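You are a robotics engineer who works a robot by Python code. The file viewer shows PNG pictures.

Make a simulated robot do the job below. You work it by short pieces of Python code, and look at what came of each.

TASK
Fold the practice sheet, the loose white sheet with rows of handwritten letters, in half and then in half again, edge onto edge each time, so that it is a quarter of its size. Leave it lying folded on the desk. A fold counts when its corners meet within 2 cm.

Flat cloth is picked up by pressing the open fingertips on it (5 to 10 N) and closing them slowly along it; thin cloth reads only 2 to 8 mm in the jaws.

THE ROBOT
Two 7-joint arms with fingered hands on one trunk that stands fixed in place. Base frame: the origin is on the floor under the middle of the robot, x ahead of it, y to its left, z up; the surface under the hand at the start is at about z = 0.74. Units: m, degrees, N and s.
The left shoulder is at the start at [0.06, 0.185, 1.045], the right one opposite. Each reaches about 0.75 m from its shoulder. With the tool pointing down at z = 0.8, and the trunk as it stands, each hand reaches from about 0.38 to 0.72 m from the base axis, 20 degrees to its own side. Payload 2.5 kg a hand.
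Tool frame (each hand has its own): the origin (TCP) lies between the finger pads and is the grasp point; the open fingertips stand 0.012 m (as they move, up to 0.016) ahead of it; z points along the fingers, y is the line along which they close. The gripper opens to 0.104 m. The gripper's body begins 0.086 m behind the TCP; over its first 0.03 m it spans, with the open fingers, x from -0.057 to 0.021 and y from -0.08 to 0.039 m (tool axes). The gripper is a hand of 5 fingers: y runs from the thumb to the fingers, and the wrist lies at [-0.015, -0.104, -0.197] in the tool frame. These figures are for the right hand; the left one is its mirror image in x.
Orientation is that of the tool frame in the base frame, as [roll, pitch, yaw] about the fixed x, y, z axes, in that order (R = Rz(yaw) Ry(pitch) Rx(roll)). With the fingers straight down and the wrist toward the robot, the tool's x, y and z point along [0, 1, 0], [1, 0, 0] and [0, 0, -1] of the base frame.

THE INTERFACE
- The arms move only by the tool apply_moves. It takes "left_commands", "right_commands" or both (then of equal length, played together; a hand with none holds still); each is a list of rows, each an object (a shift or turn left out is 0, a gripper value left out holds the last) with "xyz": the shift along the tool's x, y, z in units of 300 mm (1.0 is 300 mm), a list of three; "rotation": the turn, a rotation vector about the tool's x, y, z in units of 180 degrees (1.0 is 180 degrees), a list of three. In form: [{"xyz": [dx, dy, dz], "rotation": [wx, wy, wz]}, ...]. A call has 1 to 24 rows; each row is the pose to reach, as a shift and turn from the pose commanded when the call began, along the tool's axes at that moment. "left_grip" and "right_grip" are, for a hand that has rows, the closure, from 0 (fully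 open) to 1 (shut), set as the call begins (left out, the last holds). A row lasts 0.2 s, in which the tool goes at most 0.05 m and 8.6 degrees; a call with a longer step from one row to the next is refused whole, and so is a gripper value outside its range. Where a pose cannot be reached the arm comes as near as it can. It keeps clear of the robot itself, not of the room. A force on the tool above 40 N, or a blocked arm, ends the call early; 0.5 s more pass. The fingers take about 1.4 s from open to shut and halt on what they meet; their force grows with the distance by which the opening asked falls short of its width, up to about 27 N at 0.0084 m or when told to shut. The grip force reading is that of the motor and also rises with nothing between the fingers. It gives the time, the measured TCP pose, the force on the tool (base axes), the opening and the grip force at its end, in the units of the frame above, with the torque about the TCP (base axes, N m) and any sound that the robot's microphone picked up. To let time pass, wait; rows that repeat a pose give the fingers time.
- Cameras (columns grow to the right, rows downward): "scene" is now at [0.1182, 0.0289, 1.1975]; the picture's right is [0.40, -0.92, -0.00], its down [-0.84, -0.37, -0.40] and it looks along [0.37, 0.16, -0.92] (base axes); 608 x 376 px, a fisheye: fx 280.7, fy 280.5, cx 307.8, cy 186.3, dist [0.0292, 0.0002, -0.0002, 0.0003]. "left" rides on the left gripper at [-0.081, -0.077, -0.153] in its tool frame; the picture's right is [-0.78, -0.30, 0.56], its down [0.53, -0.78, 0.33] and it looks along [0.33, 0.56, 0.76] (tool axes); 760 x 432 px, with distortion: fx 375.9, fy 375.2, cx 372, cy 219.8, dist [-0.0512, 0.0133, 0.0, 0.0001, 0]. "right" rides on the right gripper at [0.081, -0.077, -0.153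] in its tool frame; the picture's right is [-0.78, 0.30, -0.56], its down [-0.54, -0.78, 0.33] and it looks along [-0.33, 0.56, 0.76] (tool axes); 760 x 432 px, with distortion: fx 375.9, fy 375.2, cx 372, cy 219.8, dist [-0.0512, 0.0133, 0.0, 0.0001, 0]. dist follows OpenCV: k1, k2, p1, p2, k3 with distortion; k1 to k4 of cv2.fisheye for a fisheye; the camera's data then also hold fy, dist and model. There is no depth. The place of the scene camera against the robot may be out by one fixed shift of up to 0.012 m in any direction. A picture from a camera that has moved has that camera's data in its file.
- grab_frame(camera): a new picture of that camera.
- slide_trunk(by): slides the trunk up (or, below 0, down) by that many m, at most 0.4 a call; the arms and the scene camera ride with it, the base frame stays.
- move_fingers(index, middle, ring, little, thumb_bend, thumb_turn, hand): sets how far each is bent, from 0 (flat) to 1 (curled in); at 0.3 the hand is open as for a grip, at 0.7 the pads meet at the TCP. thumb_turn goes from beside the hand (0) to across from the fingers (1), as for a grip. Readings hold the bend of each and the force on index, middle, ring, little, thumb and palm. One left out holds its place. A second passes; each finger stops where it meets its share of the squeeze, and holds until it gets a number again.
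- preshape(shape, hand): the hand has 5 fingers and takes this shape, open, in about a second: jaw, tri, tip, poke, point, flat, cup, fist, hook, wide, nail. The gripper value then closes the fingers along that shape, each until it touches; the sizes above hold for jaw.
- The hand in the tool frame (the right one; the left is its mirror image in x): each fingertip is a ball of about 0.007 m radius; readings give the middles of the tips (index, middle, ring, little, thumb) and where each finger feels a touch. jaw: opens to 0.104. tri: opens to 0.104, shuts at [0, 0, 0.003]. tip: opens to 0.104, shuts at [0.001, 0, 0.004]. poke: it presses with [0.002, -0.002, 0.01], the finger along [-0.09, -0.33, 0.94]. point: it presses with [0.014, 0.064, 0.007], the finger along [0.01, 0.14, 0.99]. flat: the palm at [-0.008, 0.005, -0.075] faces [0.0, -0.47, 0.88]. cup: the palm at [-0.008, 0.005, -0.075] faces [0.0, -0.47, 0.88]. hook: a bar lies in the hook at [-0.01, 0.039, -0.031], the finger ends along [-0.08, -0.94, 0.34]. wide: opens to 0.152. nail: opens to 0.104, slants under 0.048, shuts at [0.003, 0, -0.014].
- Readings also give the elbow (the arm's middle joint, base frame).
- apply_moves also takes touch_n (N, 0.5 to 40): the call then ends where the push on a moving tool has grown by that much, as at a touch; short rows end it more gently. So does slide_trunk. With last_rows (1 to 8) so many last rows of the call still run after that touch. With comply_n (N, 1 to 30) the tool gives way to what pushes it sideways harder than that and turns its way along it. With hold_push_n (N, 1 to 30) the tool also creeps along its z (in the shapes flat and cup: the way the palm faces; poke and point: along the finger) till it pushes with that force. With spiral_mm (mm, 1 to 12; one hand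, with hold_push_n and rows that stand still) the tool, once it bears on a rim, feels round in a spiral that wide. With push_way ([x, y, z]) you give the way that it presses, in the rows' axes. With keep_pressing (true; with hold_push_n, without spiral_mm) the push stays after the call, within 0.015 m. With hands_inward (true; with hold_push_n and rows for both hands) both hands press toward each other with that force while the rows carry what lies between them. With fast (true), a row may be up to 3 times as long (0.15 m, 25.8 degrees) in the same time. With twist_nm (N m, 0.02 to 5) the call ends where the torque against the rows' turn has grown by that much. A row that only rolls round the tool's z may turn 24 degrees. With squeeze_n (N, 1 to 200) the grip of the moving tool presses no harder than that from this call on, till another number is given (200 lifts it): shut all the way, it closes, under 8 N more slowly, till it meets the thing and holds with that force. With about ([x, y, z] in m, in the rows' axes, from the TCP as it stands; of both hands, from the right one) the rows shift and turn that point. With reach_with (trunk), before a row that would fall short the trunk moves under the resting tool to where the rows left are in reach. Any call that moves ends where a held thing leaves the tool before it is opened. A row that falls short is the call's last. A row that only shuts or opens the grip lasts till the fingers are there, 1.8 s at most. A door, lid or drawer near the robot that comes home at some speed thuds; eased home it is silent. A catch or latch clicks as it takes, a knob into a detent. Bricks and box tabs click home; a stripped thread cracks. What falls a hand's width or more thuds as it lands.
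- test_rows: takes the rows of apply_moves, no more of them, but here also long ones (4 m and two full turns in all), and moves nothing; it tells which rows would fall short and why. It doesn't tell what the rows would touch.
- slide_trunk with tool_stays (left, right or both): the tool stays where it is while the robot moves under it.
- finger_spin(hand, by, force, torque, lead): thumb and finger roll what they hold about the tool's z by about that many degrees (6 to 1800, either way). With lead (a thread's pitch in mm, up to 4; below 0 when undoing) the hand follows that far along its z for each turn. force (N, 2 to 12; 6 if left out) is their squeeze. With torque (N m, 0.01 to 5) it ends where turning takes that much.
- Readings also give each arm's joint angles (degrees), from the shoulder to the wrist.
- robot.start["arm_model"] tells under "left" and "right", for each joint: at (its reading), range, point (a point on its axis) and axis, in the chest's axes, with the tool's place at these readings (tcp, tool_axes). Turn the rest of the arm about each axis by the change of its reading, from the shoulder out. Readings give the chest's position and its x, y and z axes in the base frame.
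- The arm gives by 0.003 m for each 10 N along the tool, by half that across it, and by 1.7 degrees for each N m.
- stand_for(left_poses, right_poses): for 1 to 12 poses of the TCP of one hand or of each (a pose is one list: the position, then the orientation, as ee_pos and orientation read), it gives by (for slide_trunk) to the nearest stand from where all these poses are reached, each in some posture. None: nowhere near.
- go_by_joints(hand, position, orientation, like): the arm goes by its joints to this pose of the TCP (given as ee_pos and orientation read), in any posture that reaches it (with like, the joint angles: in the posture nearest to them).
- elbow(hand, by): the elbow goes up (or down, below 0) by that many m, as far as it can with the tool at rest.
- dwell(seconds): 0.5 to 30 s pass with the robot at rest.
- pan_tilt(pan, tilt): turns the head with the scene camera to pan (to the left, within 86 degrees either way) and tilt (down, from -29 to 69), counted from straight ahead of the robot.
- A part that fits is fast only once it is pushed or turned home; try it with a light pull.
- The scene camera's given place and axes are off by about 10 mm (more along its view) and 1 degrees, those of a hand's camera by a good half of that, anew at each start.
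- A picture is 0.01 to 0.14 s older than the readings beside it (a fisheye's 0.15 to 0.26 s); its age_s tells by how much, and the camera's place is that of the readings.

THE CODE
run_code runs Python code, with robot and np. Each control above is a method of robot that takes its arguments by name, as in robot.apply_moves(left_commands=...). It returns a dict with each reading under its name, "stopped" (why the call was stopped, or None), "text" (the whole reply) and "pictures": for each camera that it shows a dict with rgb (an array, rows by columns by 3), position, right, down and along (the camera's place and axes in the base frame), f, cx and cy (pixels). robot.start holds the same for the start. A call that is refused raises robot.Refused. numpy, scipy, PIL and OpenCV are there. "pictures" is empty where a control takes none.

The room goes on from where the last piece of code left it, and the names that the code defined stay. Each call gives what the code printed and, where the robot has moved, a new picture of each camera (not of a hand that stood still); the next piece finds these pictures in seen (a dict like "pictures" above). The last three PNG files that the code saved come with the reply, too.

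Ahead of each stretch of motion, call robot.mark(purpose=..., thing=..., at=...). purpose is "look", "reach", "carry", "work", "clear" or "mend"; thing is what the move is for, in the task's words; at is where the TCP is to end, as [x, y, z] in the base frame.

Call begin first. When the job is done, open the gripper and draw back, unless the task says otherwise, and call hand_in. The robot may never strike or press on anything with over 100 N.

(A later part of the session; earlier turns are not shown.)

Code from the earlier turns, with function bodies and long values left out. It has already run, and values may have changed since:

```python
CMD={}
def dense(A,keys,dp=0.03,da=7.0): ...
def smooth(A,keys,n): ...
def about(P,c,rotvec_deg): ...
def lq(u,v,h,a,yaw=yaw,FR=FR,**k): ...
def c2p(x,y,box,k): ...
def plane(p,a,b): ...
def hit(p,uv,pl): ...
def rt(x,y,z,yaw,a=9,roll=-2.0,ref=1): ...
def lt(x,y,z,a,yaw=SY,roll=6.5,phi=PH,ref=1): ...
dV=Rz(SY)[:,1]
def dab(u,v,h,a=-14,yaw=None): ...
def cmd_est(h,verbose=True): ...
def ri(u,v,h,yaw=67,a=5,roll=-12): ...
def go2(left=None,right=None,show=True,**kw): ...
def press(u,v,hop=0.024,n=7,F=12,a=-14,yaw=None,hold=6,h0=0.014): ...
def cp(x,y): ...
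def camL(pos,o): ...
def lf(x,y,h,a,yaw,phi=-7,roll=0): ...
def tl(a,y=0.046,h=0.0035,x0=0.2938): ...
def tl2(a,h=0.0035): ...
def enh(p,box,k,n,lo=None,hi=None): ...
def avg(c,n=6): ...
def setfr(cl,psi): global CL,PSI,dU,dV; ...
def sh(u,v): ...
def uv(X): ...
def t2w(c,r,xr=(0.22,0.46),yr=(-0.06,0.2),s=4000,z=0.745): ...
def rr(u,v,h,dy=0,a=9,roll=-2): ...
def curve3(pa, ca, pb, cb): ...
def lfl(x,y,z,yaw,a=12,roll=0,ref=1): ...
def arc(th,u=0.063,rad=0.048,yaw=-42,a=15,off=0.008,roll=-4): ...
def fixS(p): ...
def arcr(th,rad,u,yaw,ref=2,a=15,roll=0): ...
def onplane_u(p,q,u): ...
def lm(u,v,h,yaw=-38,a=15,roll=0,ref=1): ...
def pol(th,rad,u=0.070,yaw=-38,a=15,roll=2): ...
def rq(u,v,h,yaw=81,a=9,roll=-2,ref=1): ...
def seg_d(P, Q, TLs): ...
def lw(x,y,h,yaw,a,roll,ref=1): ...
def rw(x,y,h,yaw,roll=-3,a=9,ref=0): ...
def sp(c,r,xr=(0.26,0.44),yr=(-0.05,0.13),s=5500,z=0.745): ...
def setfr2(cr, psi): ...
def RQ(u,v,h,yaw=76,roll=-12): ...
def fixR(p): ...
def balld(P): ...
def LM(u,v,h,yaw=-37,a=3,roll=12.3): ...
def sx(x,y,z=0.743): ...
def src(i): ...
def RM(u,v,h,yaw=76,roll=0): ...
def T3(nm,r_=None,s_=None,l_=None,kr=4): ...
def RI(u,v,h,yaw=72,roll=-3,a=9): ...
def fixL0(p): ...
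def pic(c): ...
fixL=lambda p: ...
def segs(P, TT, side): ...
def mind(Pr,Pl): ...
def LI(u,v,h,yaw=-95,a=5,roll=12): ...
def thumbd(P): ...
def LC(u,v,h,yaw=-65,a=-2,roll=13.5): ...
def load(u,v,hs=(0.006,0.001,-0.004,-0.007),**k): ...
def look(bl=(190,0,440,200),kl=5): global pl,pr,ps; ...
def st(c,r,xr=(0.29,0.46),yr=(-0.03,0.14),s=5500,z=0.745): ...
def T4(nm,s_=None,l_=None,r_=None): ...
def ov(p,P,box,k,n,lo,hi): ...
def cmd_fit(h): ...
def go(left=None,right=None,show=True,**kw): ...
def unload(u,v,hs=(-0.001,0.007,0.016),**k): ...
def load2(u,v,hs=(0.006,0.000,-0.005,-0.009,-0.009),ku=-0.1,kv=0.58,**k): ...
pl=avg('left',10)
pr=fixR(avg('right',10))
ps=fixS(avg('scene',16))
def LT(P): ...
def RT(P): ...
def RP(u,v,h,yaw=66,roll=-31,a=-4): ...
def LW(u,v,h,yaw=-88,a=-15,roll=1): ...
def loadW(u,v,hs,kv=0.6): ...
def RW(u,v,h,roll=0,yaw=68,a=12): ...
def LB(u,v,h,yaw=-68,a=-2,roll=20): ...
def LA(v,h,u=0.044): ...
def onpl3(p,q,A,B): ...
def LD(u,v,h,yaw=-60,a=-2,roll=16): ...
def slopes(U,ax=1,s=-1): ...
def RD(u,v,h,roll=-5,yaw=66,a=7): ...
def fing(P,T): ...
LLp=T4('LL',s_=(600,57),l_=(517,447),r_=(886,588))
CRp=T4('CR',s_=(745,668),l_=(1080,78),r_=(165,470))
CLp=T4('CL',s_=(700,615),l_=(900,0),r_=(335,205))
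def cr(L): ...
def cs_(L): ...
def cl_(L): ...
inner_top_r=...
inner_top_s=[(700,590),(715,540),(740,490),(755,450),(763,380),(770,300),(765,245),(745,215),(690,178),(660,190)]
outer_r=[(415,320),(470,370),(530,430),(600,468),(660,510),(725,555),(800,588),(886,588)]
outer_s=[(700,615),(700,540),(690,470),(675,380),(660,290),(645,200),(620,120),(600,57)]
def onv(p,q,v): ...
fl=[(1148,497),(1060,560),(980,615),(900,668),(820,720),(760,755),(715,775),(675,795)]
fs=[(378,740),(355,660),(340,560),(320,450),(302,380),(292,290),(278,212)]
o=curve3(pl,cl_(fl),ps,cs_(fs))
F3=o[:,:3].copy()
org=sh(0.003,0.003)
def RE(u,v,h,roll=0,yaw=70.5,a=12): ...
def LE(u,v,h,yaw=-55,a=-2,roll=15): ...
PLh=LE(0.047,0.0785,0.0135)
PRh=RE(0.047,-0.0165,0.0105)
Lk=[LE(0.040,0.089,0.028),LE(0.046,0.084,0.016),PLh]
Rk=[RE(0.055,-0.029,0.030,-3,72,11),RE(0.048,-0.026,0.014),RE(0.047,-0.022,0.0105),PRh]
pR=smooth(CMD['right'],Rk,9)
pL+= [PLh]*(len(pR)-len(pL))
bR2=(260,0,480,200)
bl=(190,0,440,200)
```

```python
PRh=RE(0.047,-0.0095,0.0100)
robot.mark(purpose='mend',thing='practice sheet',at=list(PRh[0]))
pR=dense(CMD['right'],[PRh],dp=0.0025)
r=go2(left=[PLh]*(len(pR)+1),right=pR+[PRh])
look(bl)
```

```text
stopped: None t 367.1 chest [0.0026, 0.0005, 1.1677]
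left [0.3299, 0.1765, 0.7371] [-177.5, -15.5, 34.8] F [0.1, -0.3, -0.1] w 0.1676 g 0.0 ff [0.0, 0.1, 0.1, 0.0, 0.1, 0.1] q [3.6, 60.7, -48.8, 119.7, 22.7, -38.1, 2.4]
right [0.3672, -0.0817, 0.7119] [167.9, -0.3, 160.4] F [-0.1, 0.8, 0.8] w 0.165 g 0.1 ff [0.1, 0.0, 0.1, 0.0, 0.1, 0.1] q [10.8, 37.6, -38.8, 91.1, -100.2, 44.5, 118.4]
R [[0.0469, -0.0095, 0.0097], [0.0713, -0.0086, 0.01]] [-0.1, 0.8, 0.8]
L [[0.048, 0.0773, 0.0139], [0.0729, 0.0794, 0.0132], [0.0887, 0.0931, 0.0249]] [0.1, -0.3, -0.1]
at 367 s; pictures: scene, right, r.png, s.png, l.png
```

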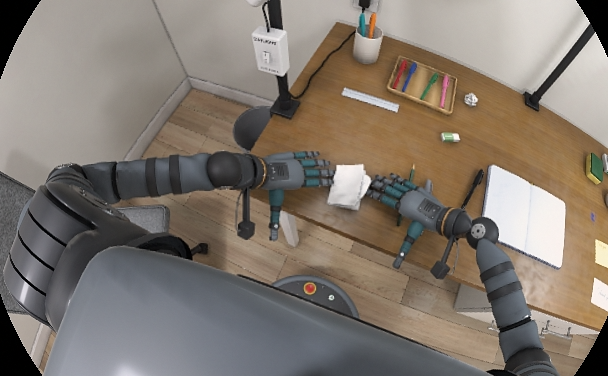

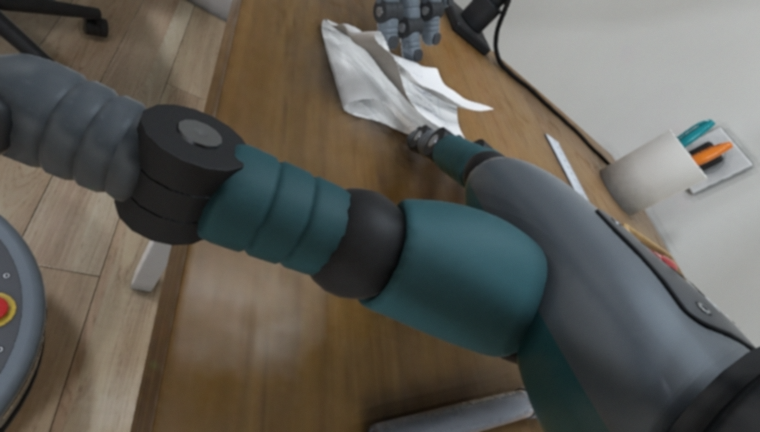

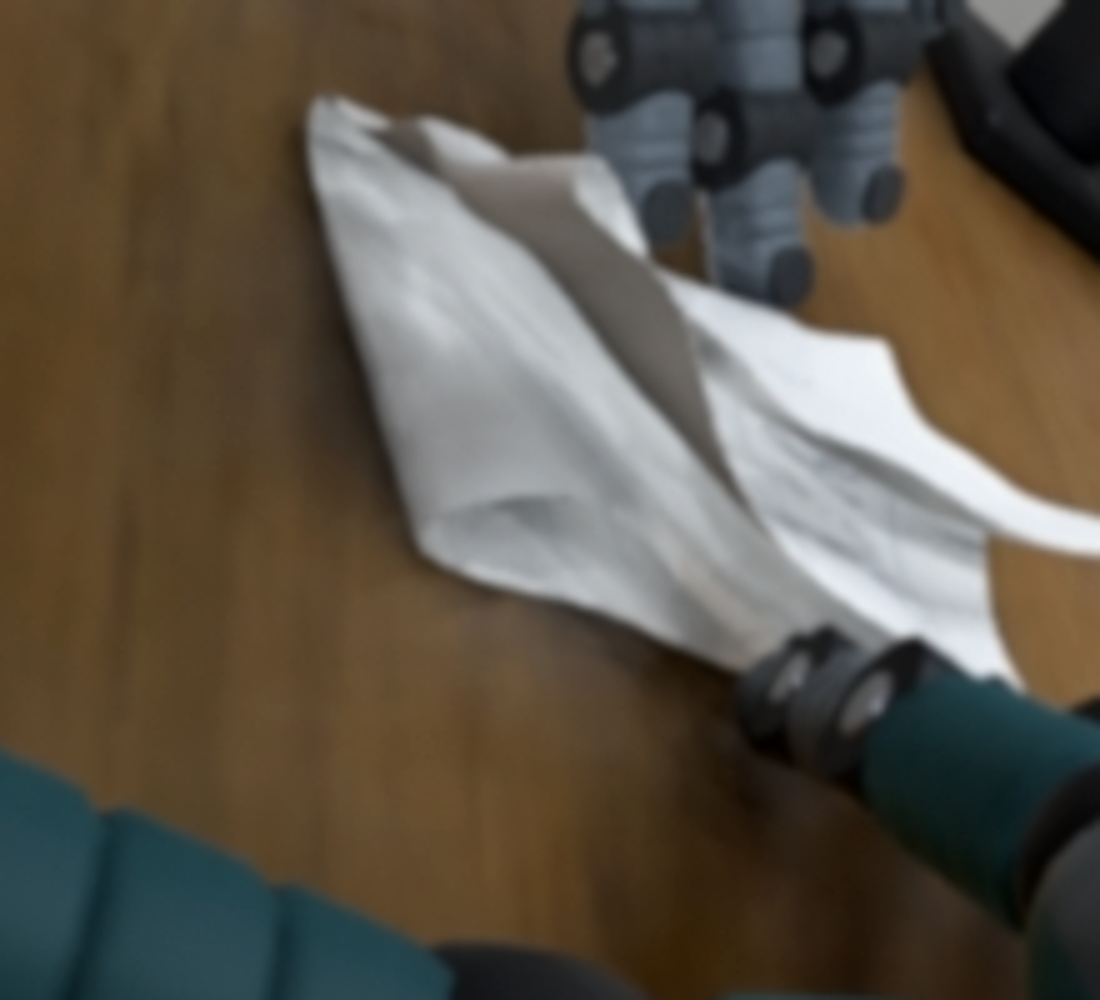

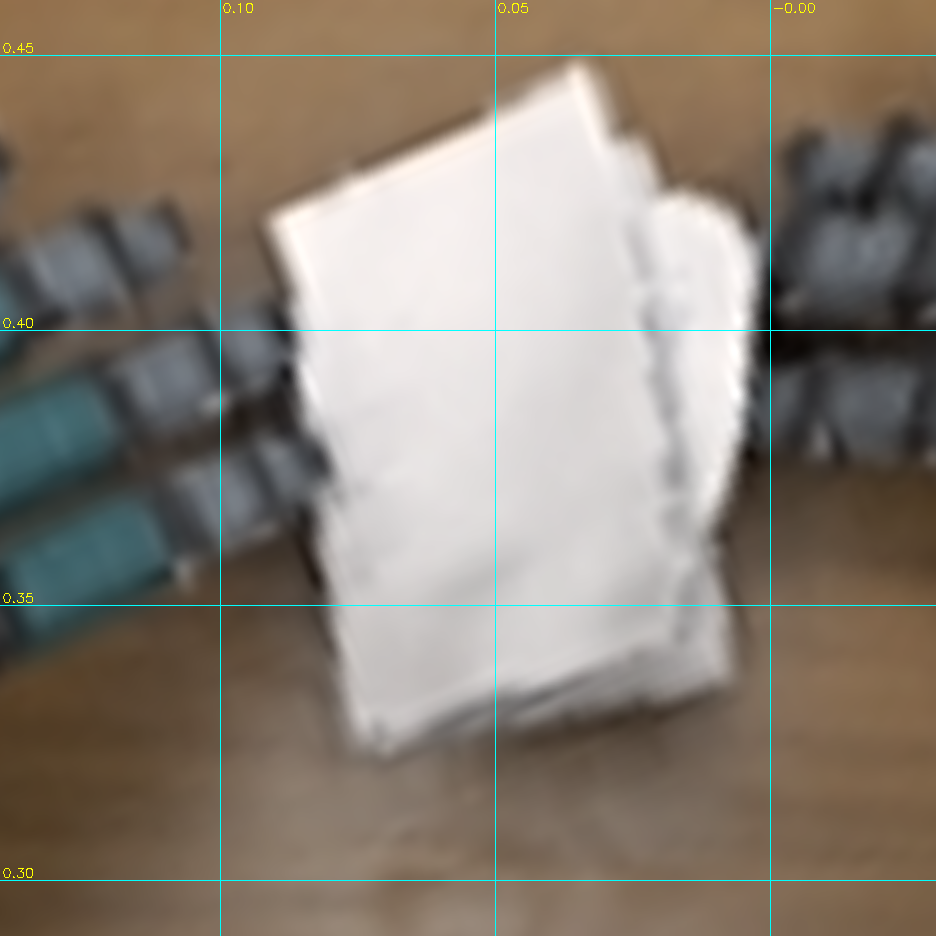

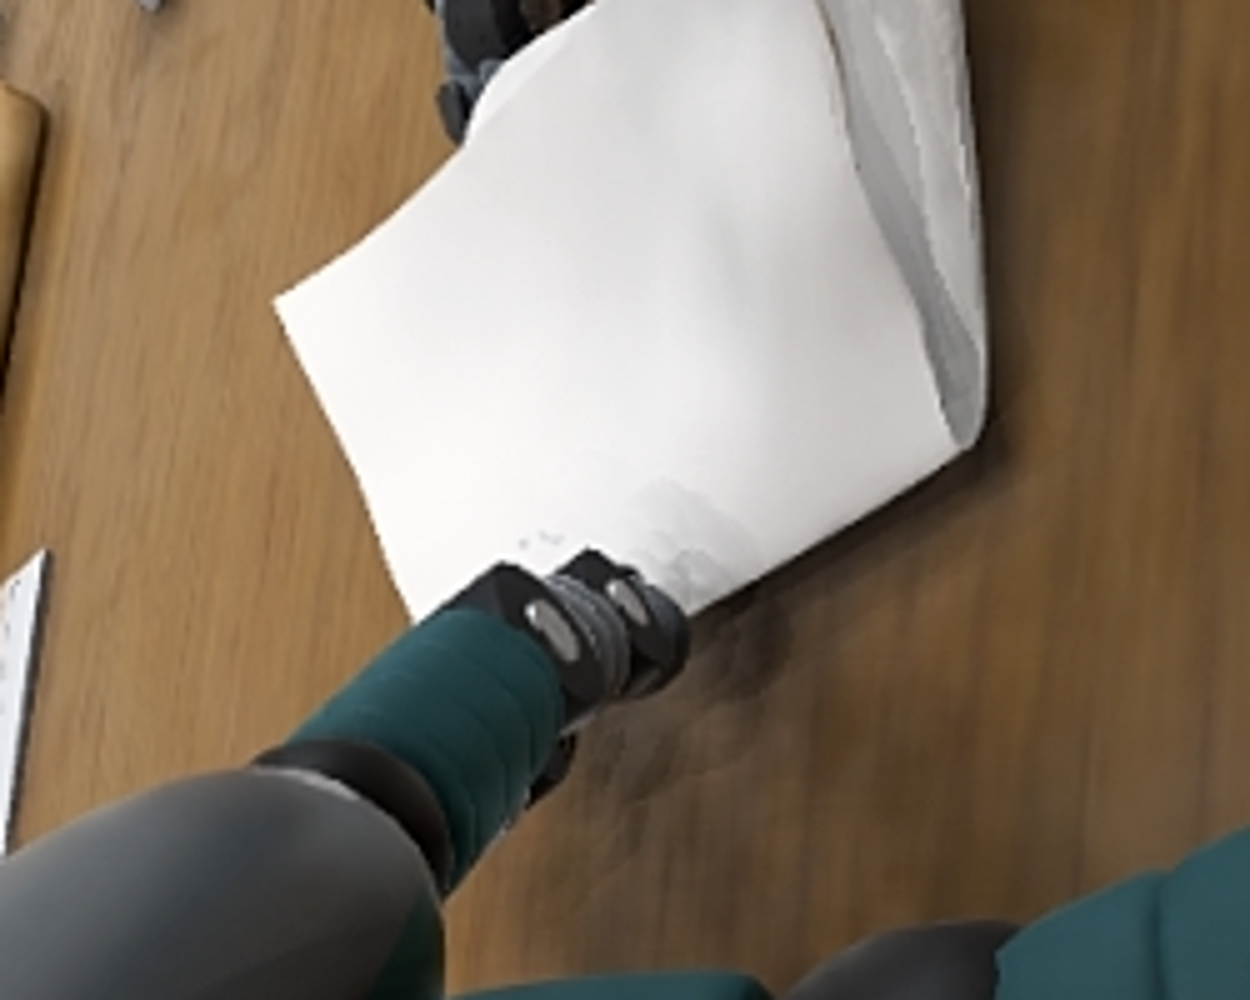

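```python
PRh=RE(0.047,0.030,0.0150)
robot.mark(purpose='mend',thing='practice sheet',at=list(PRh[0]))
pR=smooth(CMD['right'],[RE(0.047,-0.0105,0.0135),RE(0.047,-0.007,0.018),RE(0.047,0.003,0.0195),RE(0.047,0.016,0.018),PRh],10)
r=go2(left=[PLh]*(len(pR)+1),right=pR+[PRh])
look(bl)
```

```text
stopped: None t 369.5 chest [0.0026, 0.0008, 1.1677]
left [0.3299, 0.1766, 0.7371] [-177.5, -15.5, 34.8] F [0.2, -0.3, 0.3] w 0.1676 g 0.0 ff [0.0, 0.0, 0.0, 0.0, 0.1, 0.0] q [3.6, 60.7, -48.8, 119.7, 22.7, -38.1, 2.4]
right [0.3613, -0.0433, 0.7174] [168.0, -0.3, 160.4] F [0.2, -0.1, -0.5] w 0.165 g 0.1 ff [0.0, 0.1, 0.0, 0.0, 0.1, 0.0] q [11.4, 34.0, -41.6, 94.4, -109.3, 43.8, 127.7]
R [[0.0481, 0.0294, 0.0151], [0.0725, 0.0303, 0.0153]] [0.2, -0.1, -0.5]
L [[0.048, 0.0774, 0.0139], [0.0729, 0.0795, 0.0132], [0.0887, 0.0932, 0.0249]] [0.2, -0.3, 0.3]
at 370 s; pictures: scene, right, r.png, s.png, l.png
```

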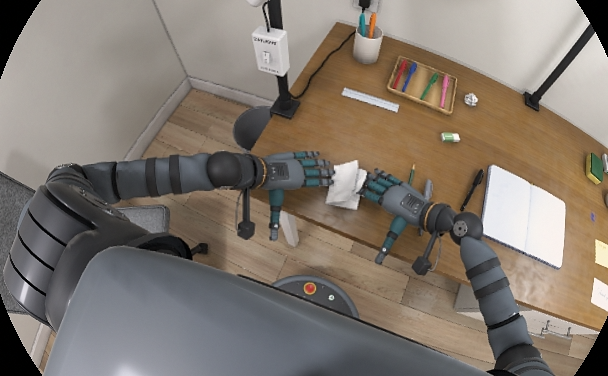

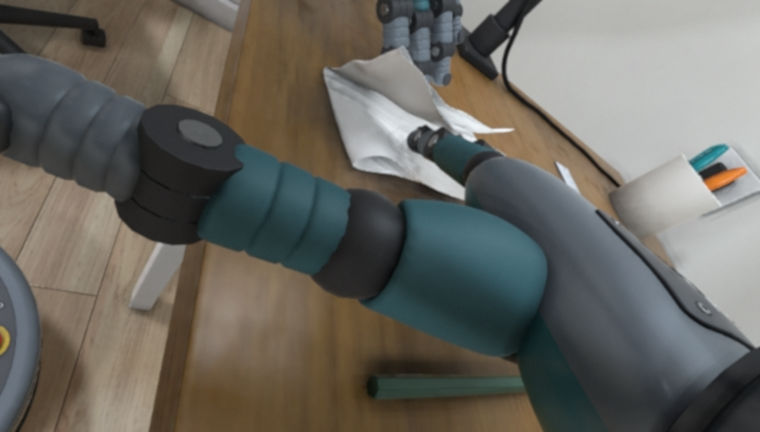

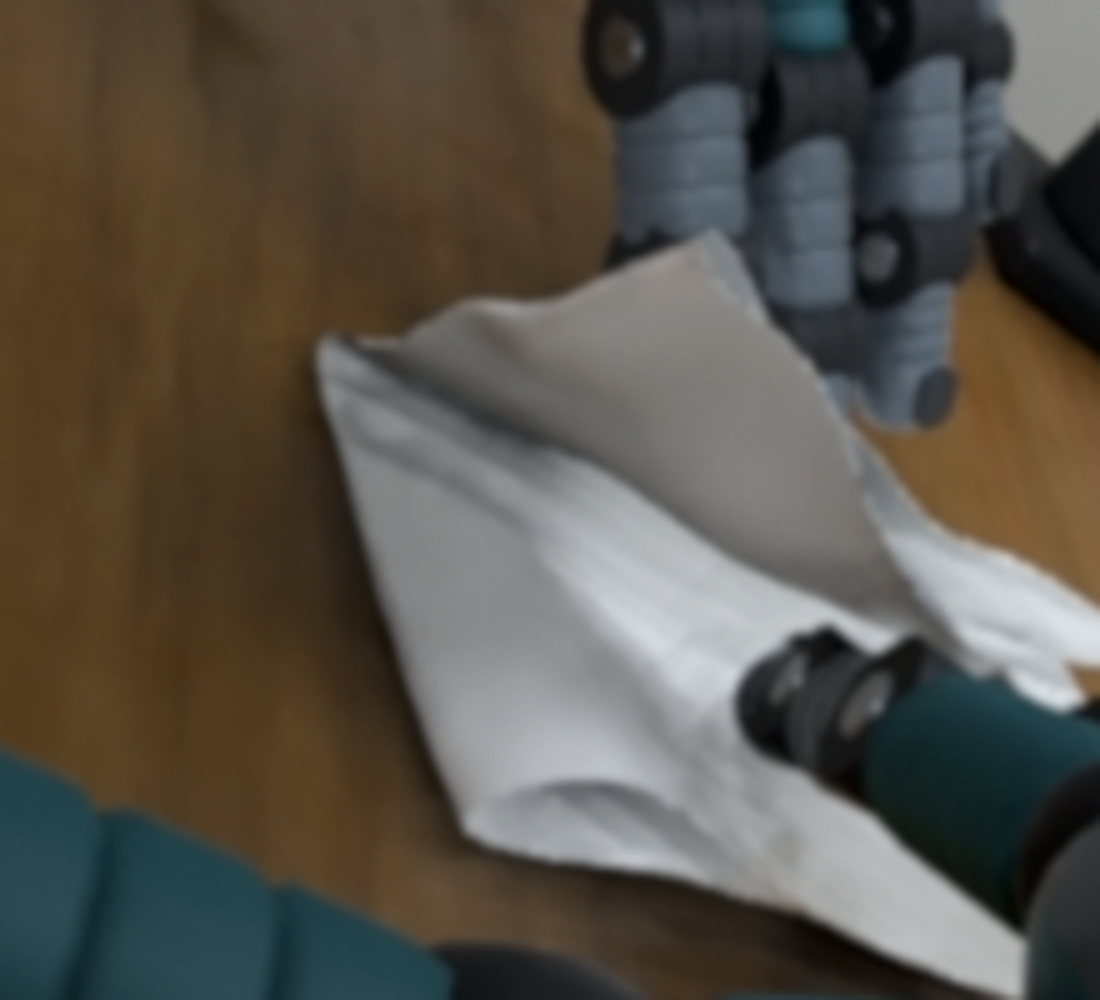

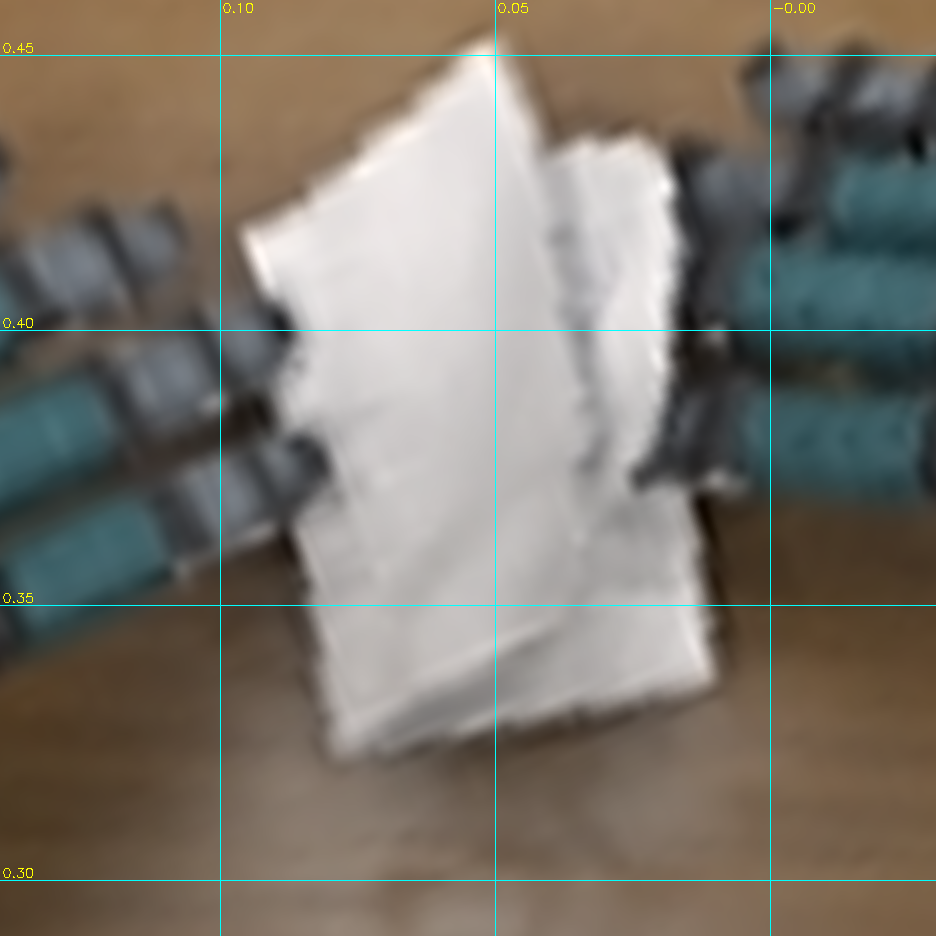

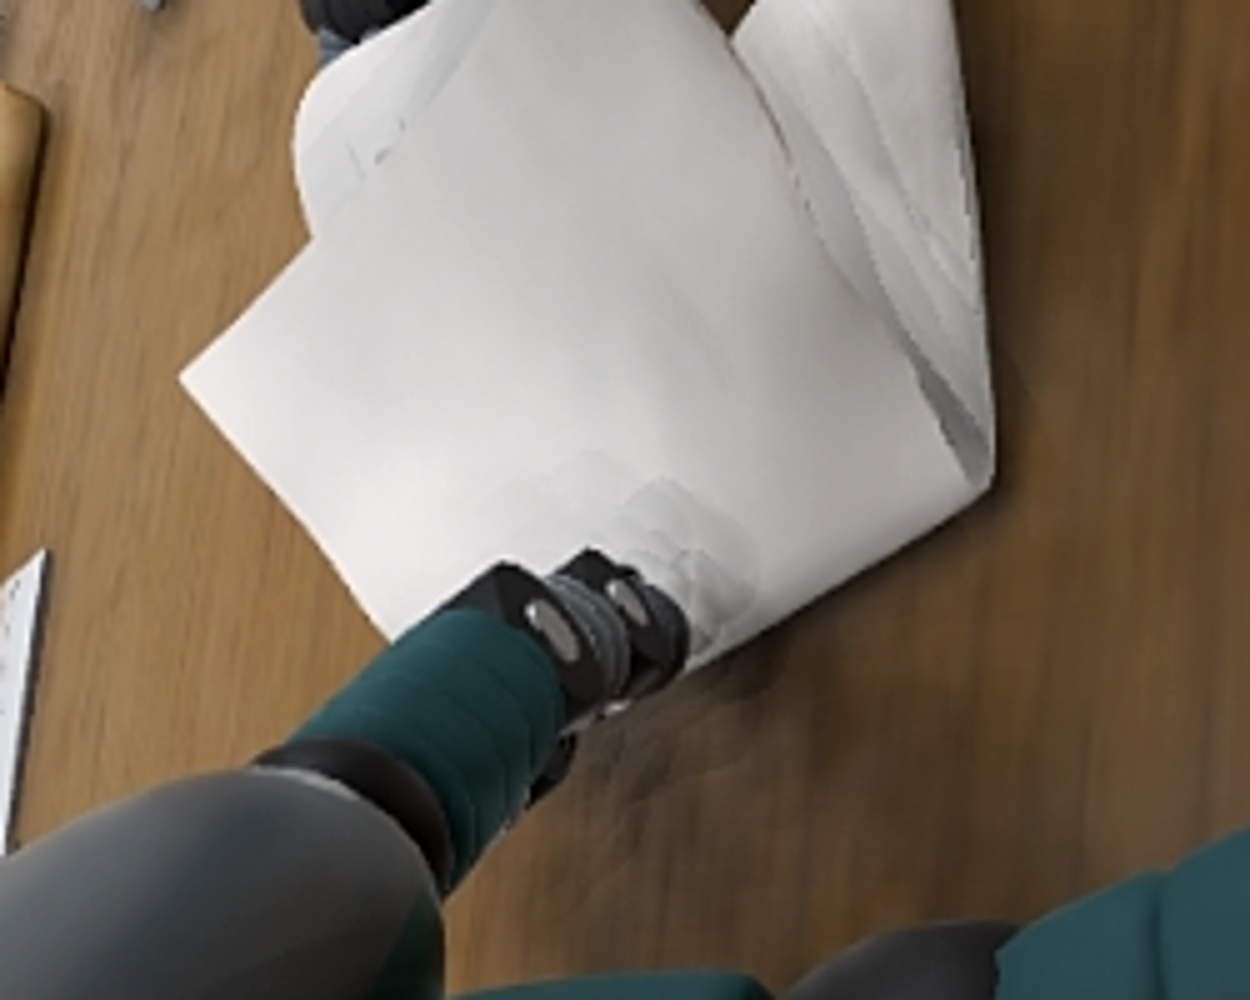

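```python
PRh=RE(0.047,0.031,0.0050)
PLh2=LE(0.047,0.0895,0.0078)
robot.mark(purpose='mend',thing='practice sheet',at=list(PLh2[0]))
pR=dense(CMD['right'],[PRh],dp=0.004);n0=len(pR)
pL=[PLh]*n0+smooth(PLh,[LE(0.047,0.086,0.0135),LE(0.047,0.0915,0.0105),LE(0.047,0.091,0.008),PLh2],6)
pR+=[PRh]*(len(pL)-n0);PLh=PLh2
print(balld(PLh),thumbd(PLh))
r=go2(left=pL+[PLh],right=pR+[PRh])
look(bl)
```

```text
0.07 0.095
stopped: None t 371.6 chest [0.0023, 0.0006, 1.1678]
left [0.329, 0.1875, 0.7311] [-177.5, -15.5, 34.8] F [0.4, -0.6, -0.3] w 0.1676 g 0.2 ff [0.0, 0.1, 0.1, 0.0, 0.1, 0.0] q [2.8, 62.3, -48.8, 118.2, 23.5, -35.1, 1.9]
right [0.3617, -0.0426, 0.7076] [167.4, -0.3, 160.4] F [-0.1, -0.3, 2.5] w 0.1652 g 0.1 ff [0.0, 0.1, 0.0, 0.0, 0.0, 0.1] q [11.1, 33.1, -41.8, 91.9, -107.7, 42.7, 124.7]
R [[0.048, 0.0302, 0.0084], [0.0738, 0.0306, 0.007]] [-0.1, -0.3, 2.5]
L [[0.0491, 0.0883, 0.0079], [0.074, 0.0904, 0.0072], [0.0898, 0.1041, 0.0189]] [0.4, -0.6, -0.3]
at 372 s; pictures: scene, right, left, r.png, s.png, l.png
```

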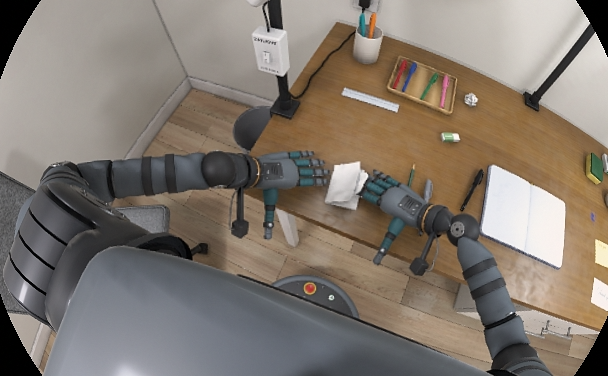

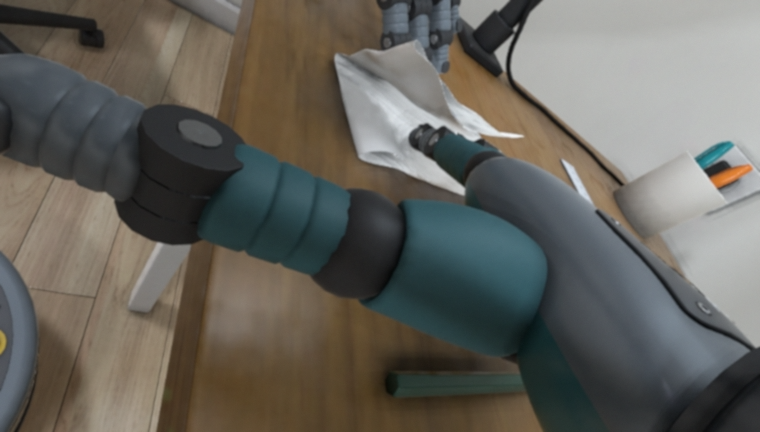

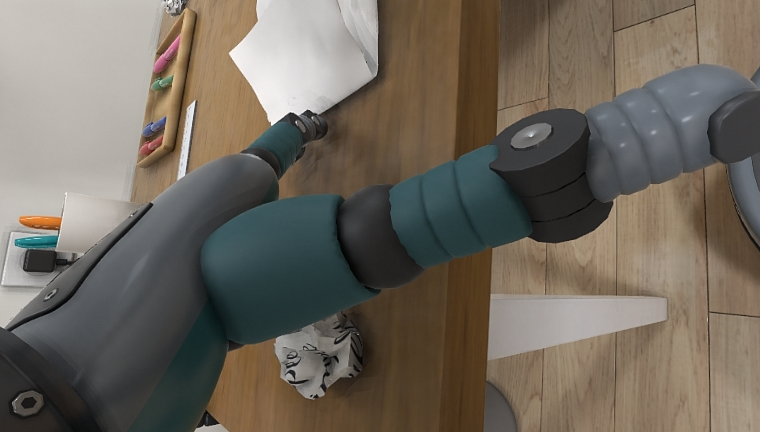

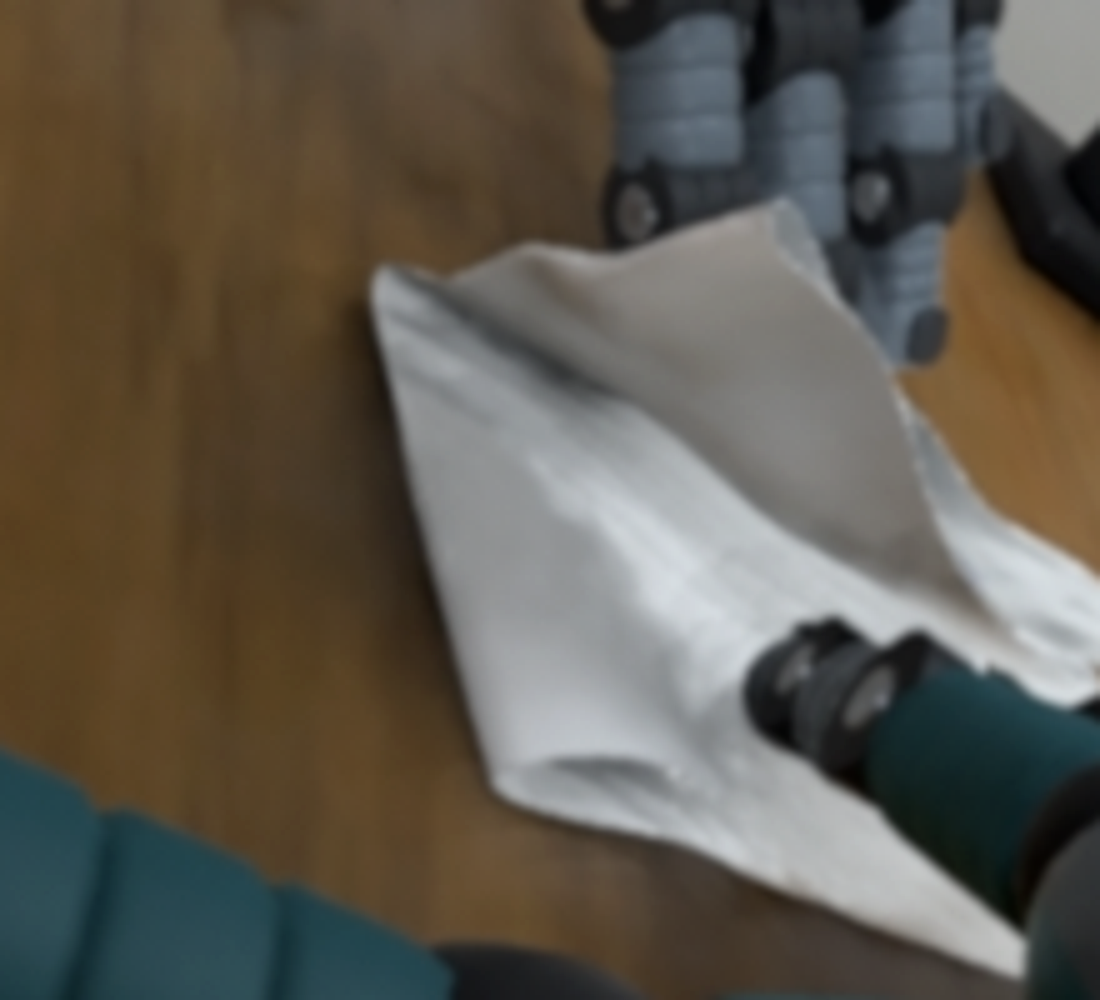

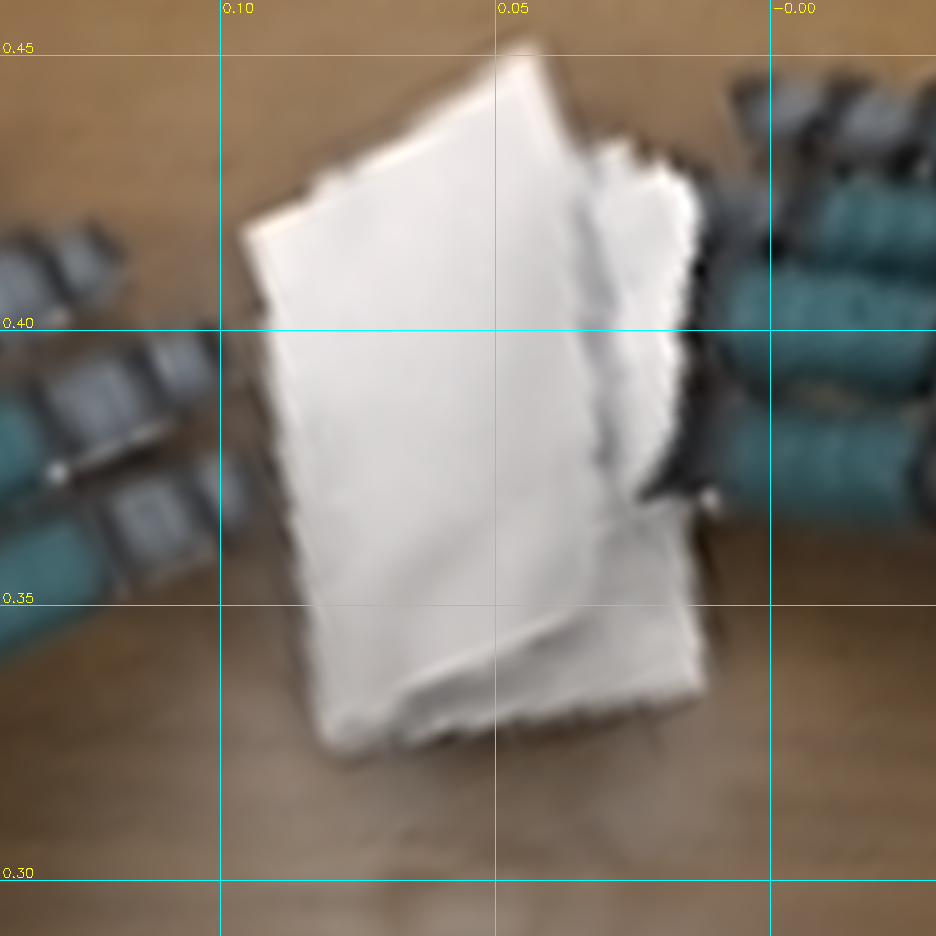

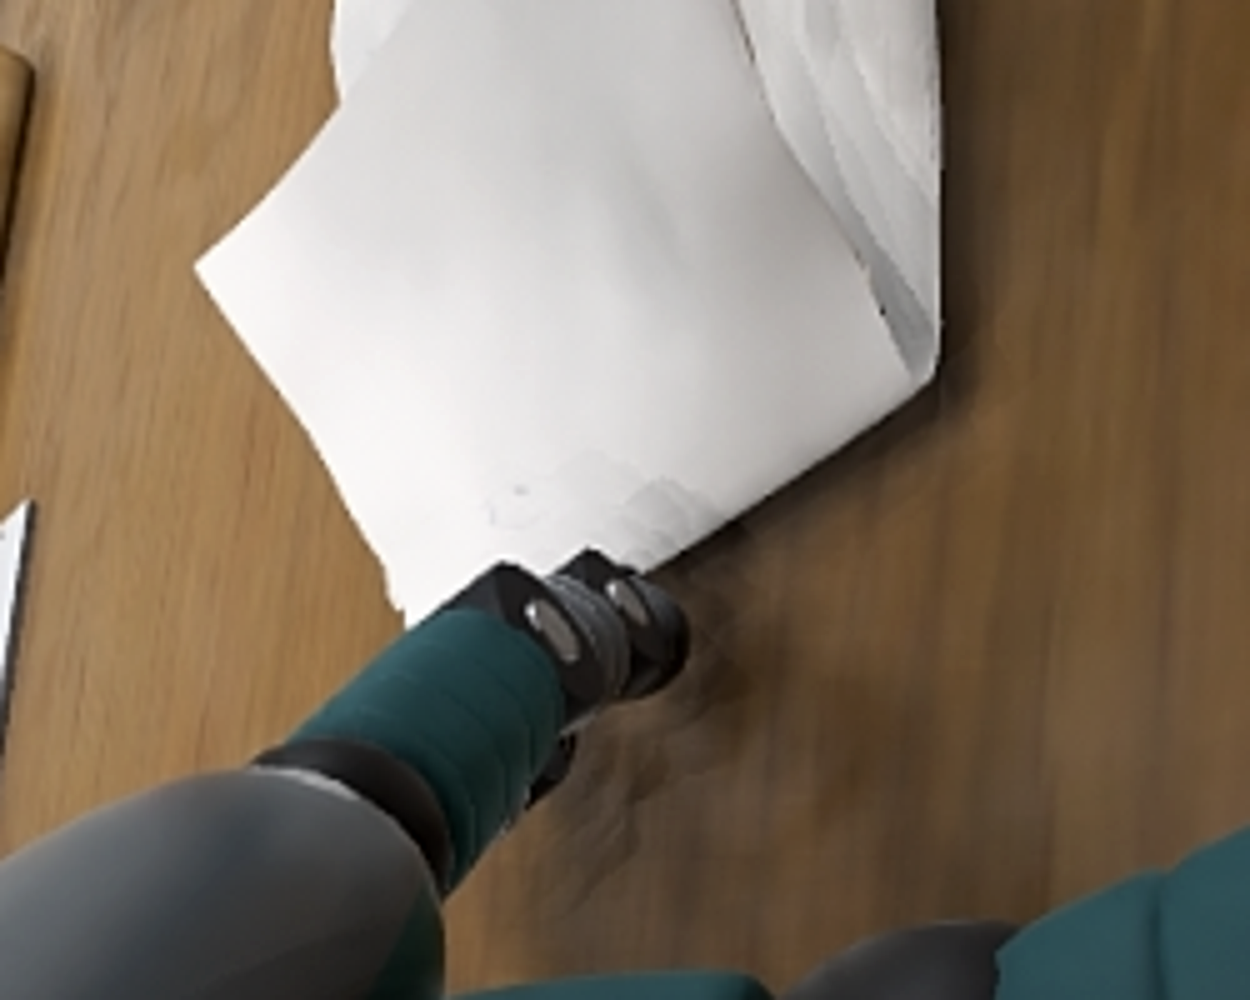

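```python
fl=[(932,375),(860,428),(780,488),(700,538),(645,575)]
fs=[(328,745),(312,660),(298,560),(283,450),(270,350),(258,280),(245,232)]
o=curve3(pl,cl_(fl),ps,cs_(fs));print(np.round(np.c_[uv(o[:,:3]),o[:,3]],4))
PRh=RE(0.0475,0.0580,0.0105)
robot.mark(purpose='mend',thing='practice sheet',at=list(PRh[0]))
pR=smooth(CMD['right'],[RE(0.047,0.0325,0.0115),RE(0.047,0.040,0.0125),RE(0.047,0.050,0.0115),PRh],8)
r=go2(left=[PLh]*(len(pR)+1),right=pR+[PRh])
look(bl)
```

```text
[[0.0003 0.079  0.0057 0.0659]
 [0.0115 0.0791 0.0056 0.0769]
 [0.0258 0.0787 0.0049 0.0821]
 [0.0403 0.078  0.0051 0.0941]
 [0.0515 0.0775 0.005  0.0047]]
stopped: None t 373.7 chest [0.0026, 0.001, 1.1677]
left [0.3291, 0.1879, 0.7312] [-177.6, -15.5, 35.0] F [0.5, 0.6, 0.3] w 0.1676 g 0.1 ff [0.0, 0.0, 0.1, 0.1, 0.1, 0.0] q [2.8, 62.4, -48.8, 118.3, 23.4, -35.1, 2.0]
right [0.3571, -0.0163, 0.7114] [168.0, -0.3, 160.4] F [-0.3, 0.9, -0.9] w 0.165 g 0.0 ff [0.1, 0.1, 0.1, 0.0, 0.0, 0.1] q [11.5, 30.1, -43.4, 94.0, -115.2, 43.3, 131.6]
R [[0.0481, 0.0569, 0.0092], [0.0738, 0.0579, 0.0095]] [-0.3, 0.9, -0.9]
L [[0.0495, 0.0888, 0.0082], [0.0744, 0.091, 0.0075], [0.0902, 0.1047, 0.0192]] [0.5, 0.6, 0.3]
at 374 s; pictures: scene, right, r.png, s.png, l.png
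```

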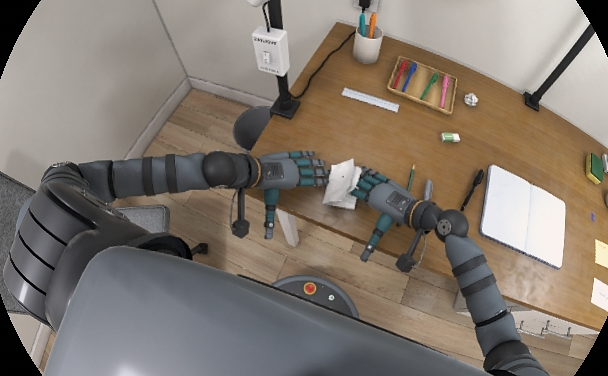

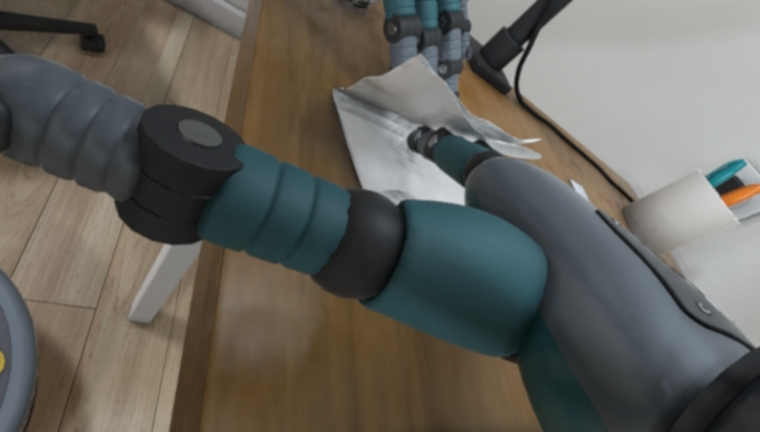

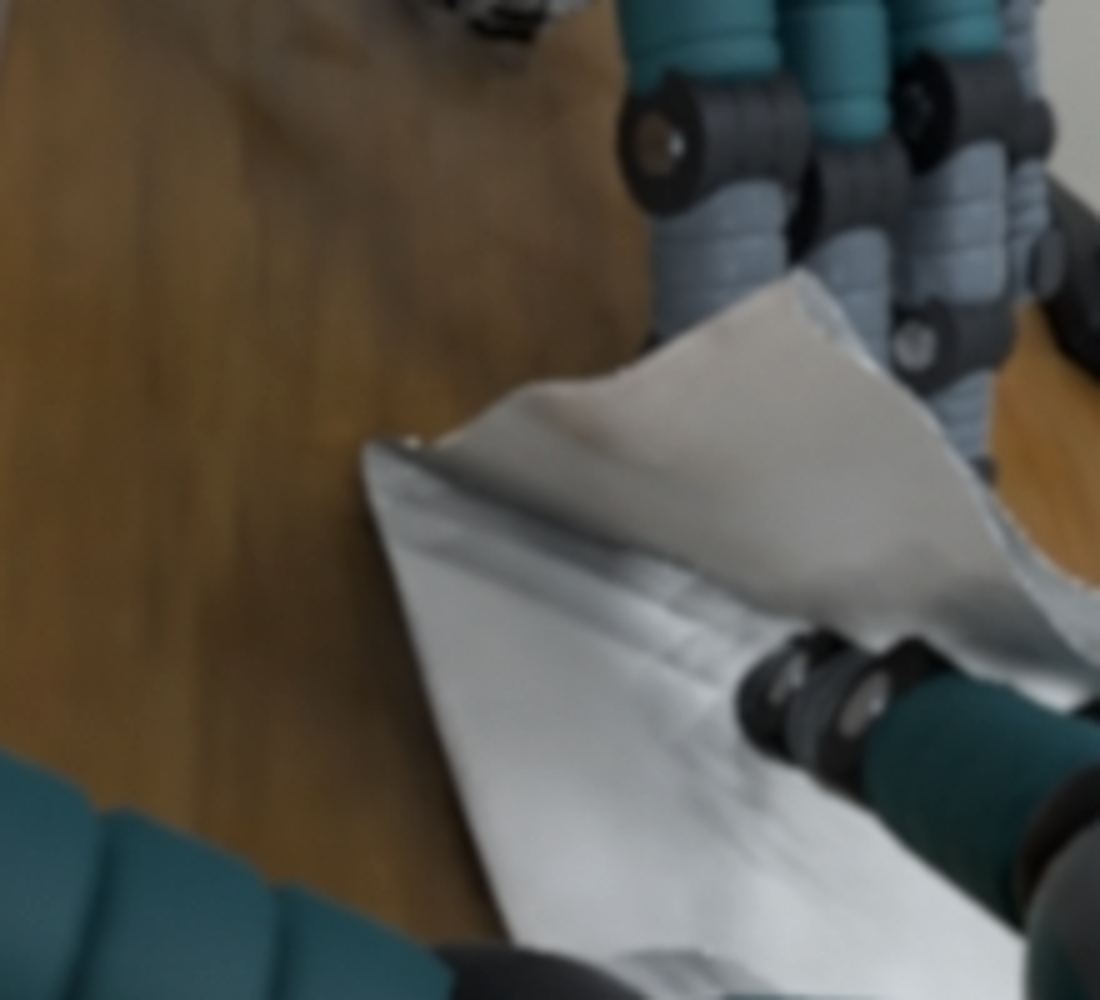

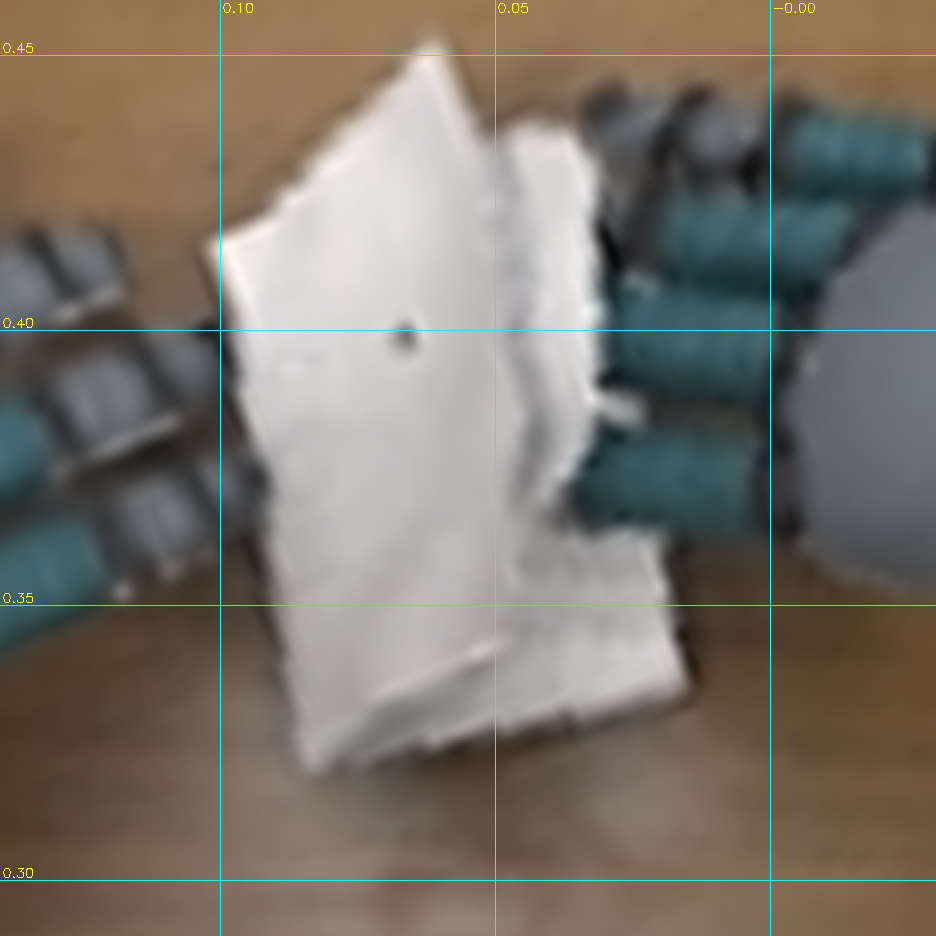

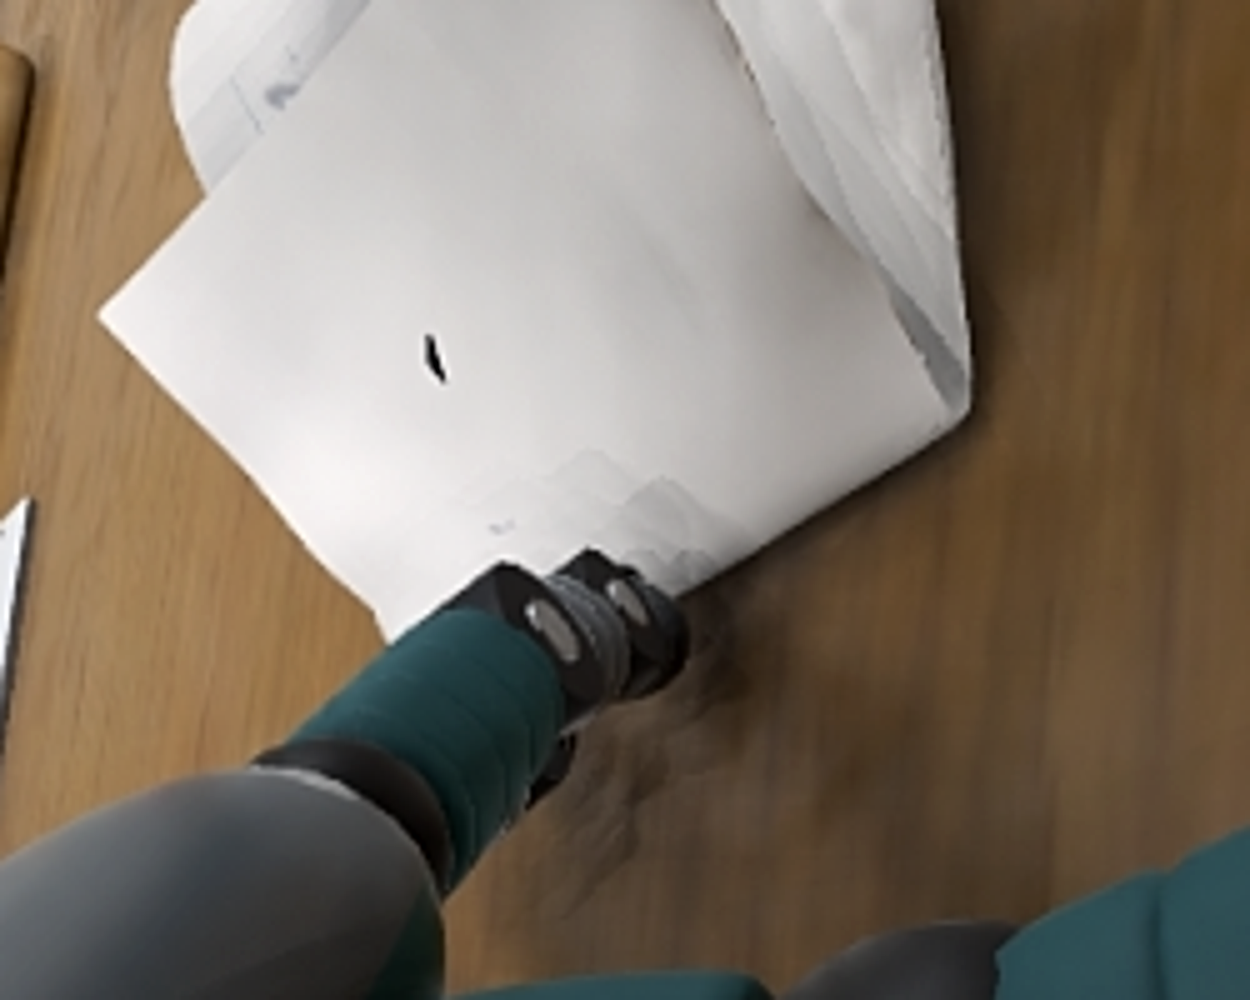

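```python
A=RE(0.0475,0.0655,0.0105);B=RE(0.0475,0.0650,0.0260)
Lb=LE(0.047,0.0935,0.0078)
robot.mark(purpose='mend',thing='practice sheet',at=list(B[0]))
pR=dense(CMD['right'],[A],dp=0.0025)+[A,A];n0=len(pR)
pL=[PLh]*(n0-1)+[Lb]
pR+=dense(A,[B],dp=0.004);pL+=[Lb]*(len(pR)-len(pL))
PRh=B;PLh=Lb
r=go2(left=pL+[PLh],right=pR+[PRh])
look(bl)
```

```text
stopped: None t 375.9 chest [0.0026, 0.001, 1.1677]
left [0.3279, 0.1927, 0.7308] [-177.7, -15.5, 35.0] F [-0.3, 0.5, -0.2] w 0.1676 g 0.2 ff [0.0, 0.2, 0.0, 0.0, 0.0, 0.0] q [2.3, 63.2, -48.6, 118.2, 23.5, -34.1, 2.1]
right [0.3561, -0.0092, 0.7281] [168.0, -0.2, 160.4] F [0.1, 0.2, -0.7] w 0.165 g 0.0 ff [0.0, 0.0, 0.0, 0.0, 0.0, 0.1] q [11.7, 30.0, -43.1, 97.7, -118.5, 45.5, 136.3]
R [[0.0484, 0.0641, 0.0258], [0.074, 0.0651, 0.0262]] [0.1, 0.2, -0.7]
L [[0.0492, 0.0937, 0.0079], [0.0741, 0.0959, 0.0072], [0.0899, 0.1097, 0.019]] [-0.3, 0.5, -0.2]
at 376 s; pictures: scene, right, left, r.png, s.png, l.png
```

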